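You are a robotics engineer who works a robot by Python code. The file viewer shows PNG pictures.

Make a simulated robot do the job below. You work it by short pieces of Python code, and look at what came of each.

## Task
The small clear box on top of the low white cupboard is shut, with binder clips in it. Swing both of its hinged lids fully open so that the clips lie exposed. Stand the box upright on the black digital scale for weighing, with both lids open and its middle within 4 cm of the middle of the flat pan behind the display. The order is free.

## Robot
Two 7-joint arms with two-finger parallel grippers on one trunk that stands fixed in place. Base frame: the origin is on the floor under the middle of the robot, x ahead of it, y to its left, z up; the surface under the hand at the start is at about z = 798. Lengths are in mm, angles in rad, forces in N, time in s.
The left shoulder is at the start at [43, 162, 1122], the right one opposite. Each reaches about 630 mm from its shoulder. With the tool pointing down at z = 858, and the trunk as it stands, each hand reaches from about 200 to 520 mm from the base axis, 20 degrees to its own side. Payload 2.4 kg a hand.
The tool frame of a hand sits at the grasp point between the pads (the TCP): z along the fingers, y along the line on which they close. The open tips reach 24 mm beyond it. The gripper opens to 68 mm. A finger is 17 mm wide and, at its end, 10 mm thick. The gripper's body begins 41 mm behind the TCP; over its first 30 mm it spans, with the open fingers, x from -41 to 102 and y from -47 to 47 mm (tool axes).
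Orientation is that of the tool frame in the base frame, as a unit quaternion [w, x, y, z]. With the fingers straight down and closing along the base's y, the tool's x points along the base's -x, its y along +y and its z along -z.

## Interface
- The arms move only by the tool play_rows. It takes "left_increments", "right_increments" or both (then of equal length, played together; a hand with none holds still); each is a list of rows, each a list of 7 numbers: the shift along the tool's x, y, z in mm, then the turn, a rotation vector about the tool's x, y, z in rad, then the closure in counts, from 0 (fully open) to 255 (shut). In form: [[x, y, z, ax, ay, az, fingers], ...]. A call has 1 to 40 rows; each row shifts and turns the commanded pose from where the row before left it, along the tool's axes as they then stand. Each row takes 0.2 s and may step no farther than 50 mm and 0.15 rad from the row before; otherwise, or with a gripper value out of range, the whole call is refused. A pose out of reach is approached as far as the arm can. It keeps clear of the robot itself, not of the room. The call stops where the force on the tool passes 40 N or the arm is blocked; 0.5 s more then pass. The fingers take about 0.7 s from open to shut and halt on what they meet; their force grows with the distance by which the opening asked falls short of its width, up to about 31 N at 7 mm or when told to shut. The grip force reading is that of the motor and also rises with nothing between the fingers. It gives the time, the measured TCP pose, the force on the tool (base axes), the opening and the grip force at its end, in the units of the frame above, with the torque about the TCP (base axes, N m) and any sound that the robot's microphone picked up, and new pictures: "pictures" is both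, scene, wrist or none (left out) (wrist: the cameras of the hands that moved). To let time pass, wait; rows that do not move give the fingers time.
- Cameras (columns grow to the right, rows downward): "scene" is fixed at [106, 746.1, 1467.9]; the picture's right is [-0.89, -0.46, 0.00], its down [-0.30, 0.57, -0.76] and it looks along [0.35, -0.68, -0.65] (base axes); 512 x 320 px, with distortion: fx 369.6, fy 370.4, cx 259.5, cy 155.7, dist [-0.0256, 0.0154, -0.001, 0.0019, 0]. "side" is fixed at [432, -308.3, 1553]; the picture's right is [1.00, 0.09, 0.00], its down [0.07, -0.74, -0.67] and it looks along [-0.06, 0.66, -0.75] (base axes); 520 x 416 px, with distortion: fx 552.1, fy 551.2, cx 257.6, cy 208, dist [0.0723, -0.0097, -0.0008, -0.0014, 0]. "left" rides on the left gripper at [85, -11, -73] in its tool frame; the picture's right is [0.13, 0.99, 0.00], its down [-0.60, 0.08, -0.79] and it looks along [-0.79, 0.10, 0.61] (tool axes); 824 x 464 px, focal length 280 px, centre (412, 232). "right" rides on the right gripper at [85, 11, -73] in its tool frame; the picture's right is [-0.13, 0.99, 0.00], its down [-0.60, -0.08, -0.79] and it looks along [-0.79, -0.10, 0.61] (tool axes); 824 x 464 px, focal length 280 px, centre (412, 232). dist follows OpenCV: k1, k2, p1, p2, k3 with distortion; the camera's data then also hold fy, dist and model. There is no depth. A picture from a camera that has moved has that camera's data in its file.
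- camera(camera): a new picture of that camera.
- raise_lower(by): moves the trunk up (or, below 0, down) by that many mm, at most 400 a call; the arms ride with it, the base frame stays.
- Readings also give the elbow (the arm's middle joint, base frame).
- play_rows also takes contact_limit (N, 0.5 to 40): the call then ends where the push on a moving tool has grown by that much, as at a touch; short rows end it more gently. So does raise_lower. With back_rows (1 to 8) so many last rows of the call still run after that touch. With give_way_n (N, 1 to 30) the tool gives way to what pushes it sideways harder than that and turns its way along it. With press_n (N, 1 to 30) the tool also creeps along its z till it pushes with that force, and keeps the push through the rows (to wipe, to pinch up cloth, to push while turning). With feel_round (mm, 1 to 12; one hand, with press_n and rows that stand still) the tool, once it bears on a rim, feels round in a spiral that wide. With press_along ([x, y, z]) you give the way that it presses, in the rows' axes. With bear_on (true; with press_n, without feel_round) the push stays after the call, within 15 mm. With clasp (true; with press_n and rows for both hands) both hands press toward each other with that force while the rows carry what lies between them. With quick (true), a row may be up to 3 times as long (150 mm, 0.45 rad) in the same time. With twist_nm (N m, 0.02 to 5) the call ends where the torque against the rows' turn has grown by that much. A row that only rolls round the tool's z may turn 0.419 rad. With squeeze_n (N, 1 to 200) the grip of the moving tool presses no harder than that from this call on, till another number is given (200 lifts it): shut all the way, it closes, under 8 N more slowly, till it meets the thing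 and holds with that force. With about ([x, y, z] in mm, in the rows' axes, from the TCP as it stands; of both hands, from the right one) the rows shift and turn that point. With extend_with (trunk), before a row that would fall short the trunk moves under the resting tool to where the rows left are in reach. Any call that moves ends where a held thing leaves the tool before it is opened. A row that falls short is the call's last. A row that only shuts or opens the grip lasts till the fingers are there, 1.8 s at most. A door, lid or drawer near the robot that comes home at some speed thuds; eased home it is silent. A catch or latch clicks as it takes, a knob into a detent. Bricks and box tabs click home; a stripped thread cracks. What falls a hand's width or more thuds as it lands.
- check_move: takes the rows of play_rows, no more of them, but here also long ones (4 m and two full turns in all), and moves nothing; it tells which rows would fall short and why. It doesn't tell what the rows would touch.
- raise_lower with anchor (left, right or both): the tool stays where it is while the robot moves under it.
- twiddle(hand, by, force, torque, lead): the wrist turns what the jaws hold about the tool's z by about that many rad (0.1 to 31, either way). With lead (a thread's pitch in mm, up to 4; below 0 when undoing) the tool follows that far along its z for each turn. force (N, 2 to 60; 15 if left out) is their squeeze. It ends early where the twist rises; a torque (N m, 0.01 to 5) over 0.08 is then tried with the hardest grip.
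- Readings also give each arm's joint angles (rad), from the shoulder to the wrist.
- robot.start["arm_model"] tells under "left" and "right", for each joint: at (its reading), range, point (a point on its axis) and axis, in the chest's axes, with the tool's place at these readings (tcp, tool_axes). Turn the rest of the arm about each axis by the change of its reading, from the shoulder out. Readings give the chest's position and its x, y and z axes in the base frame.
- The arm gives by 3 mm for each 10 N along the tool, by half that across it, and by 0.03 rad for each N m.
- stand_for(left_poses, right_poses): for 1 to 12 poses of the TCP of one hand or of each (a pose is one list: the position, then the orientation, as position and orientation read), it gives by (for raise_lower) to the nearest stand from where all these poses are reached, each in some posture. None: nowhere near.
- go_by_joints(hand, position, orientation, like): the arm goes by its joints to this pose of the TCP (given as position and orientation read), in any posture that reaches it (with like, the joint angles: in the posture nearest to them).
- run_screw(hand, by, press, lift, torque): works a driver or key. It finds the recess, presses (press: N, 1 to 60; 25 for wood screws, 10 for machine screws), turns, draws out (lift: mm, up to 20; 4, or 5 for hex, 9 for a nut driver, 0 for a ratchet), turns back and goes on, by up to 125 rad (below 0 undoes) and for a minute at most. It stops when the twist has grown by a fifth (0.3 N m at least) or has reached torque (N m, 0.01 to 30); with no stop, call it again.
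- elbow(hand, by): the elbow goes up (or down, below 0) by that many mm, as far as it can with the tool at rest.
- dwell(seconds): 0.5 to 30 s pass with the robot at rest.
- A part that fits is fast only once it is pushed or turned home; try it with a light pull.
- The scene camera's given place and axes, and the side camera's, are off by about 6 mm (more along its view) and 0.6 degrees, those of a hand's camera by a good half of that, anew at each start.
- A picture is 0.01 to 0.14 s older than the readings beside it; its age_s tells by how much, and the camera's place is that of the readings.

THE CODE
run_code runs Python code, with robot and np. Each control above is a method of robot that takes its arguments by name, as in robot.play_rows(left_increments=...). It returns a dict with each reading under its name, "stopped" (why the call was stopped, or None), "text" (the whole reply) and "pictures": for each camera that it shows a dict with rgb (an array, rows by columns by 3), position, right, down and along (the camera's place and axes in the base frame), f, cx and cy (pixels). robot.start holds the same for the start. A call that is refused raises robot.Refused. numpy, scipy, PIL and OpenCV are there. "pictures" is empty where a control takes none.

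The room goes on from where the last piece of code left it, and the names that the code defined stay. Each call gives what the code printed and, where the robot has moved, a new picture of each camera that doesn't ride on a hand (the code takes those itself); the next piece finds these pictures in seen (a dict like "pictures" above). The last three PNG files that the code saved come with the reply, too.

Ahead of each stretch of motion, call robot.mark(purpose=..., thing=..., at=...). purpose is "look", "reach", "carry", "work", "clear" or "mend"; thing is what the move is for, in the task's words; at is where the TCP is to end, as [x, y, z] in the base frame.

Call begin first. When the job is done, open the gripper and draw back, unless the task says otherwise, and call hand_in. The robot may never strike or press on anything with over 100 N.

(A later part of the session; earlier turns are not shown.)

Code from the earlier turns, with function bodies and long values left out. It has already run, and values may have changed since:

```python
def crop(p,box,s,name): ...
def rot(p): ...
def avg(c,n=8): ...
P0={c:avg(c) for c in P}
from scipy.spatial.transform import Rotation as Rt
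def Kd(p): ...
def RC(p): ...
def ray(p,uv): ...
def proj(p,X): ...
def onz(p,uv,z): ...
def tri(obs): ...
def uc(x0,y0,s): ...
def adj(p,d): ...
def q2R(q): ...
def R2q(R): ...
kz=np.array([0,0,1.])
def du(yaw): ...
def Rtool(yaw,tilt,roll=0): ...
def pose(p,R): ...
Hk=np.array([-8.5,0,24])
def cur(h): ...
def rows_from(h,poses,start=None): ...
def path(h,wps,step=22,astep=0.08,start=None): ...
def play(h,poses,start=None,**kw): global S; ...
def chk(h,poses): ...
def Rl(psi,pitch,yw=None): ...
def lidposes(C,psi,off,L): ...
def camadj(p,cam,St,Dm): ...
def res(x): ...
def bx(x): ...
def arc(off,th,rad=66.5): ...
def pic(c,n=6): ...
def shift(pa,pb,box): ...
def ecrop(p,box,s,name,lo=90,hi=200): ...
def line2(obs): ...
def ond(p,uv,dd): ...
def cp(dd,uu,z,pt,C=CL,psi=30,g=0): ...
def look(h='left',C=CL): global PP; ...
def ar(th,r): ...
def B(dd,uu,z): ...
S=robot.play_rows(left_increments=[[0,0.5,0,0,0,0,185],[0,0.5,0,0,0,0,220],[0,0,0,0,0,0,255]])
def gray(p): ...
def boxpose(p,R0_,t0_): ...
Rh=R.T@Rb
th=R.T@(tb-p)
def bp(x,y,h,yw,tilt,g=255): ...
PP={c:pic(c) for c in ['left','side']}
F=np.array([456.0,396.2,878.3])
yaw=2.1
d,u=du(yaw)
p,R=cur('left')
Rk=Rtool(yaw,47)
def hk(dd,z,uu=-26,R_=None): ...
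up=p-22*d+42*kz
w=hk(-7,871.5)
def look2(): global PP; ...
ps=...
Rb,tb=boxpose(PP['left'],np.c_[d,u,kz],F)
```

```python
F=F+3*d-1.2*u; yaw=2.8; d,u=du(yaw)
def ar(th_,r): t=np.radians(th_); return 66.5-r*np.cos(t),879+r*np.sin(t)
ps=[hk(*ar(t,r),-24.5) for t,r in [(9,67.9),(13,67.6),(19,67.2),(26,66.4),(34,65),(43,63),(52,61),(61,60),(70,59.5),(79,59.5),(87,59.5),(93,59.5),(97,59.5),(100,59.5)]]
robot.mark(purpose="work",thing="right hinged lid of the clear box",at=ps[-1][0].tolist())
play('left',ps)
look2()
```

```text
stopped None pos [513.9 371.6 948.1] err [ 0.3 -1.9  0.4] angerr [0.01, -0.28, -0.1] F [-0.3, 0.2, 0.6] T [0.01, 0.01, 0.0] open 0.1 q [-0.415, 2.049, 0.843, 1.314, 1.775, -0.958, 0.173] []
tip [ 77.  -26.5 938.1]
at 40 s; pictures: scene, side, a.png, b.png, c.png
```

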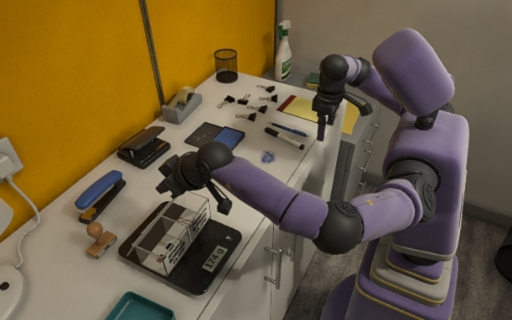

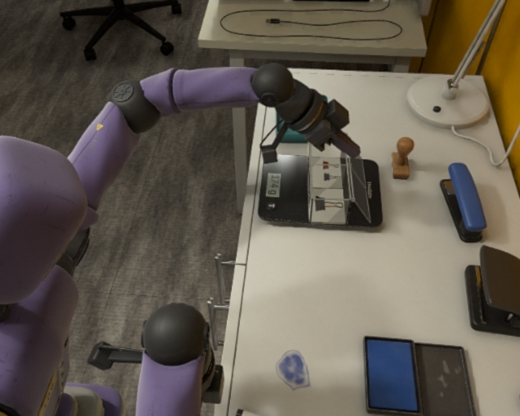

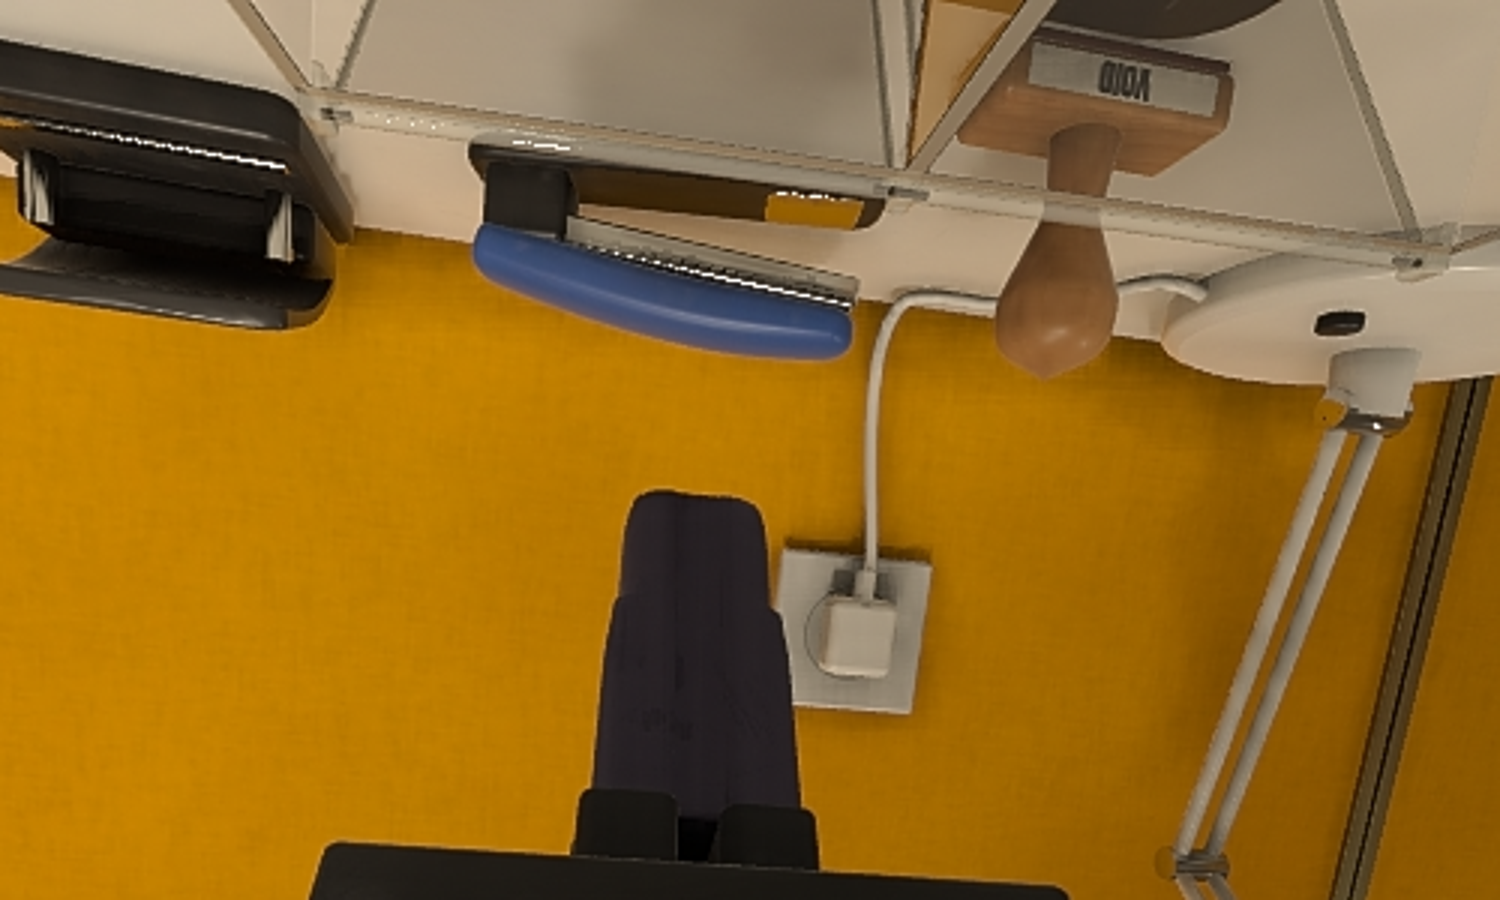

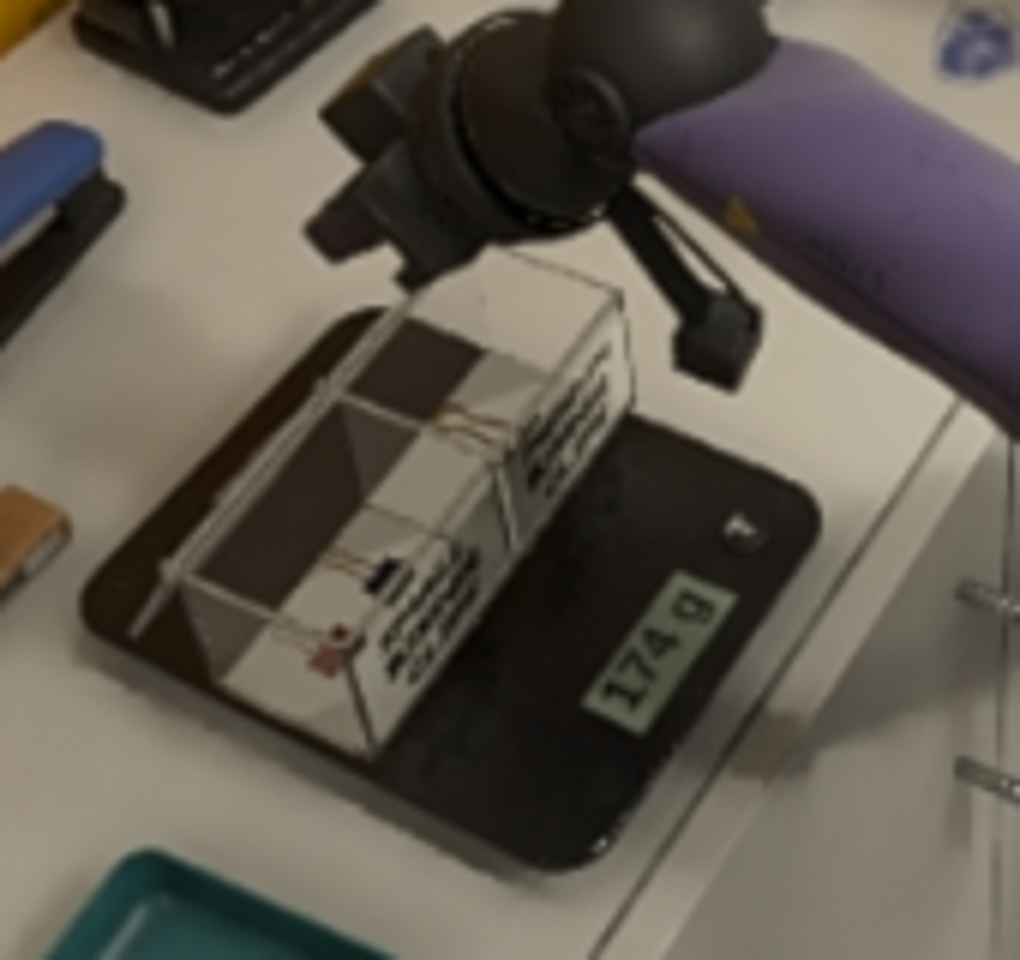

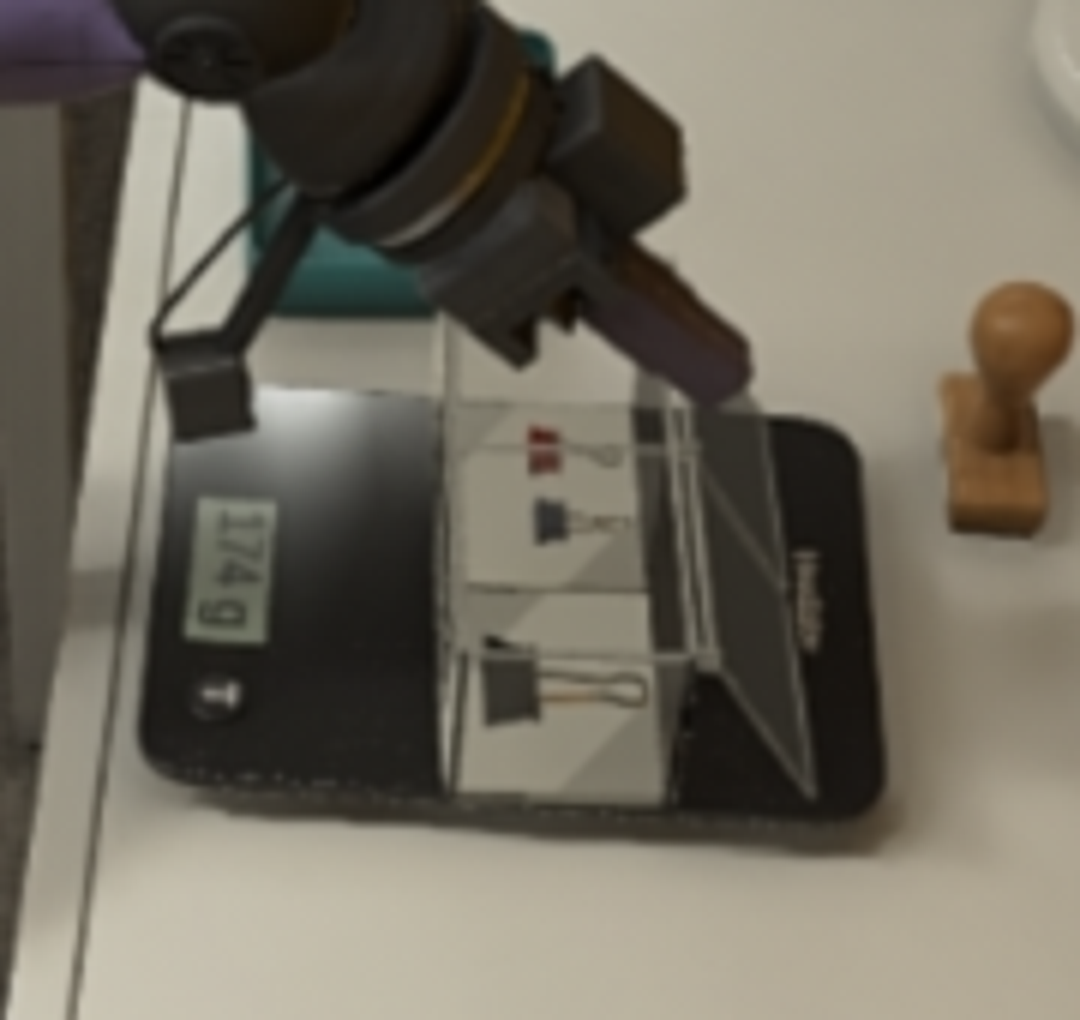

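```python
tgt=np.array([385,335,985.])
robot.mark(purpose="clear",thing="clear box",at=tgt.tolist())
play('left',path('left',[(tgt,Rtool(2,25),0)],step=18))
PP={c:pic(c) for c in ['left','side','scene']}
Rb,tb=boxpose(PP['left'],np.c_[d,u,kz],F); cen=tb+Rb@np.array([32,0,-62.])
print(Rt.from_matrix(Rb).as_euler('ZYX',degrees=True).round(2).tolist(),cen,'off',np.hypot(cen[0]-498,cen[1]-397.5))
crop(PP['left'],(180,0,680,300),3,'a.png')
crop(PP['scene'],(105,150,275,310),6,'b.png')
crop(PP['side'],(235,90,415,260),6,'c.png')
```

```text
stopped None pos [385.  335.5 984.3] err [ 0.   0.5 -0.7] angerr [-0.14, 0.04, 0.2] F [0.3, 1.0, 0.4] T [-0.01, 0.0, 0.02] open 68.1 q [-0.047, 1.958, 0.874, 1.593, 1.845, -1.674, 0.351] []
n 120 med 0.25918784877329415
[3.1, 0.03, 0.19] [485.9 396.2 816.9] off 12.156618046441595
at 42 s; pictures: scene, side, a.png, b.png, c.png
```

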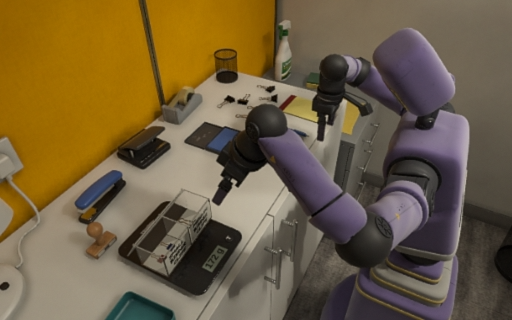

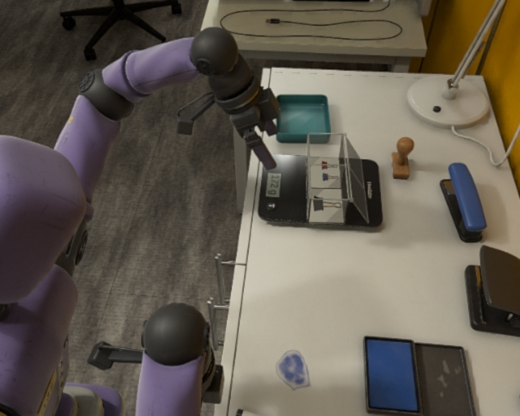

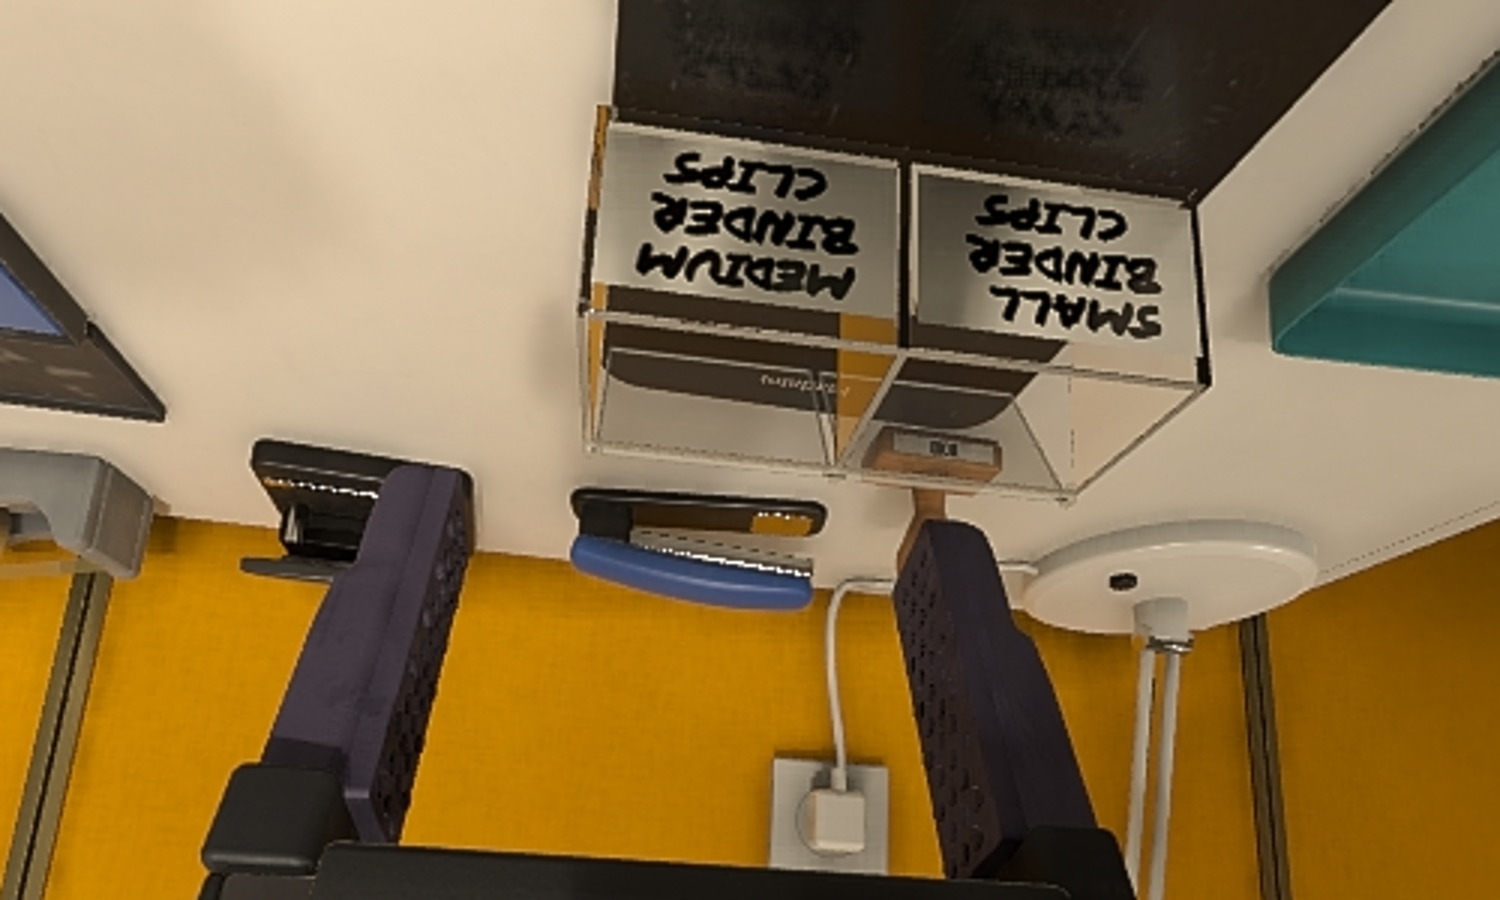

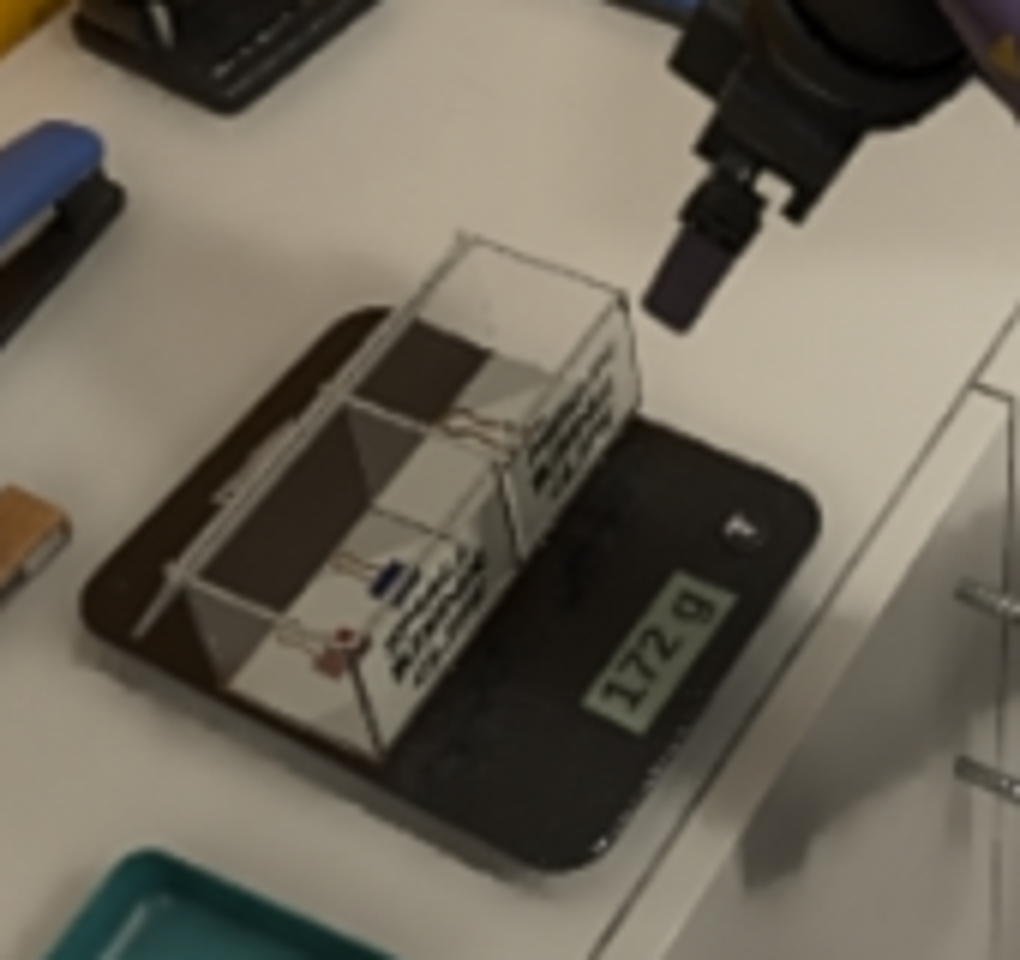

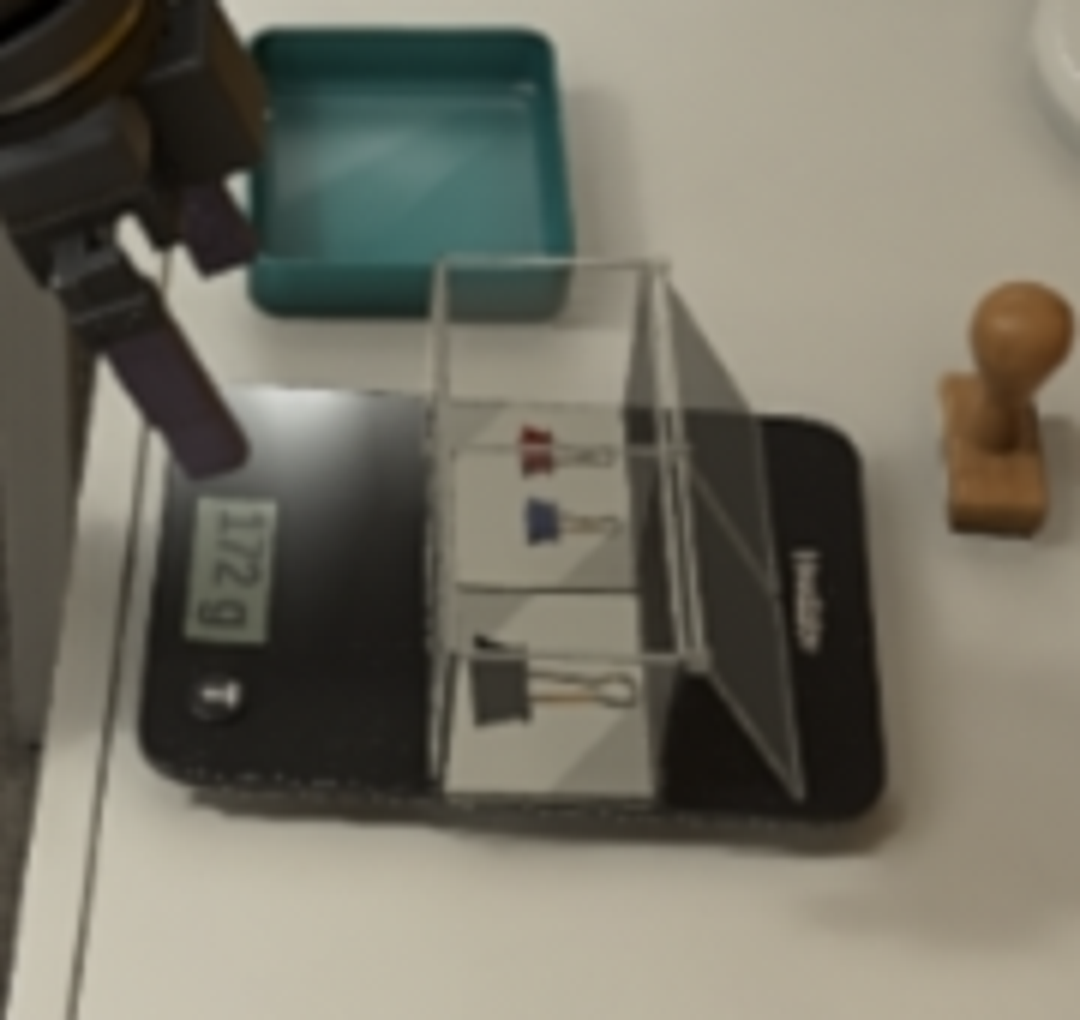

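```python
A=dict(PP)
S=robot.dwell(seconds=3)
PP={c:pic(c) for c in ['left','side','scene']}
print('box',shift(A['side'],PP['side'],(311,196,342,213)),shift(A['left'],PP['left'],(390,48,470,102)))
for k,b in {'scale':(258,198,285,222),'stamp':(388,135,418,182),'pad':(362,335,440,400),'stapler':(440,160,490,245)}.items(): print(k,shift(P0['side'],PP['side'],b))
crop(PP['side'],(235,90,415,260),6,'c.png')
```

```text
box [-0.0, -0.0, 1.0] [-0.42, 0.89, 0.979]
scale [-0.11, -0.2, 0.978]
stamp [-0.11, 0.09, 0.994]
pad [0.06, 0.0, 0.943]
stapler [0.02, -0.17, 0.991]
at 45 s; pictures: scene, side, c.png
```

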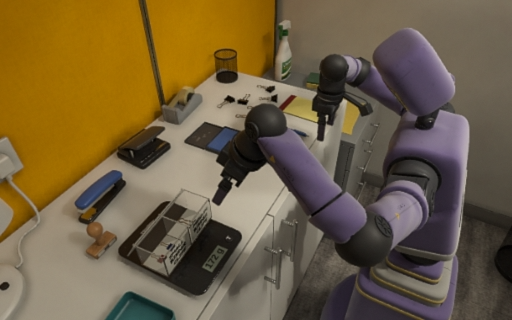

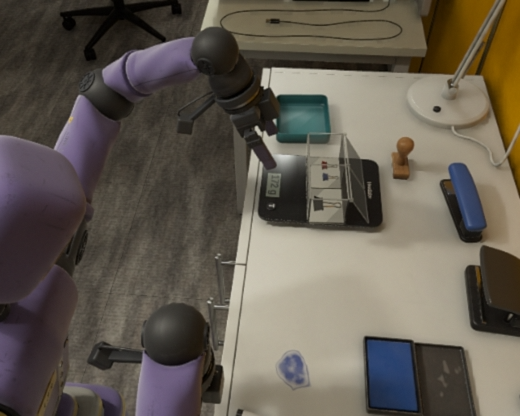

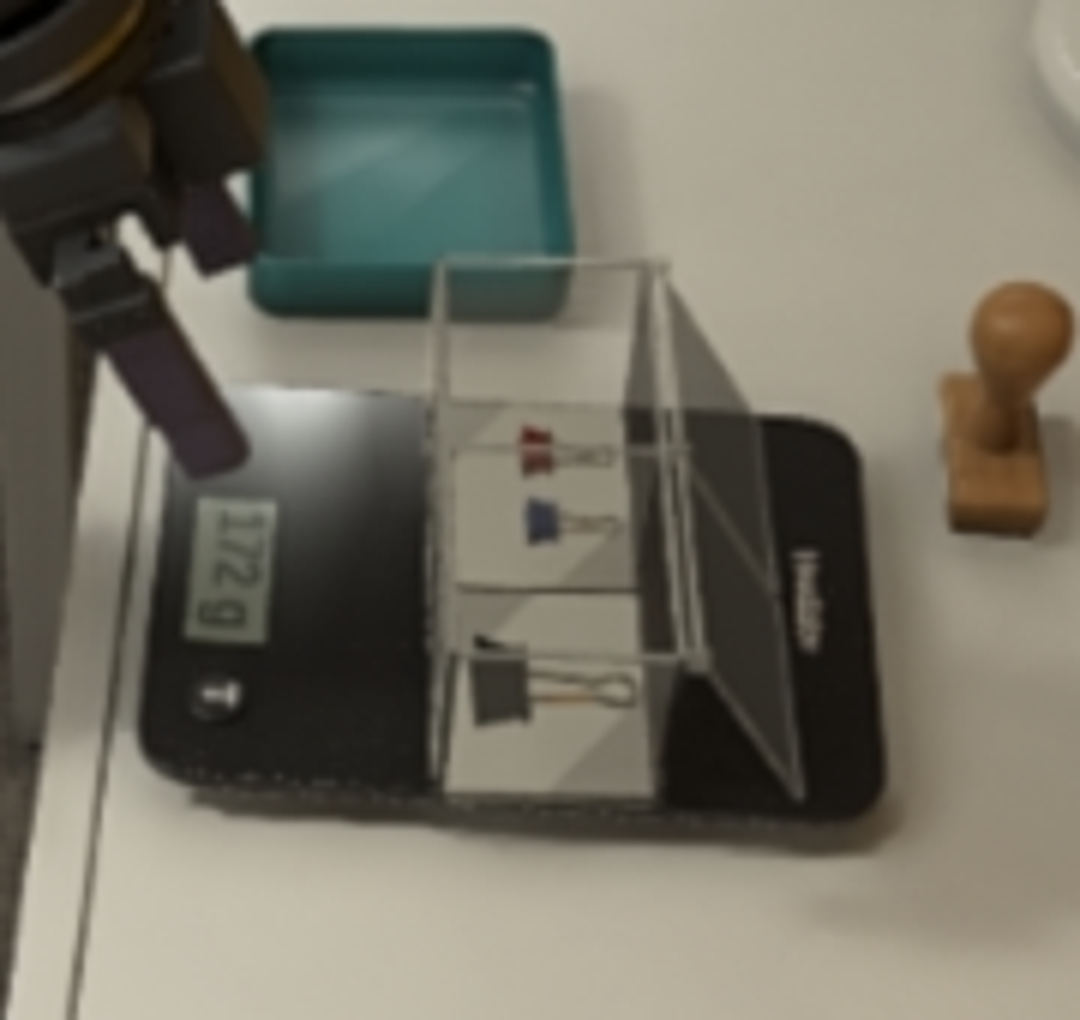

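Request:
hand_in()

```text
Handed in.
```

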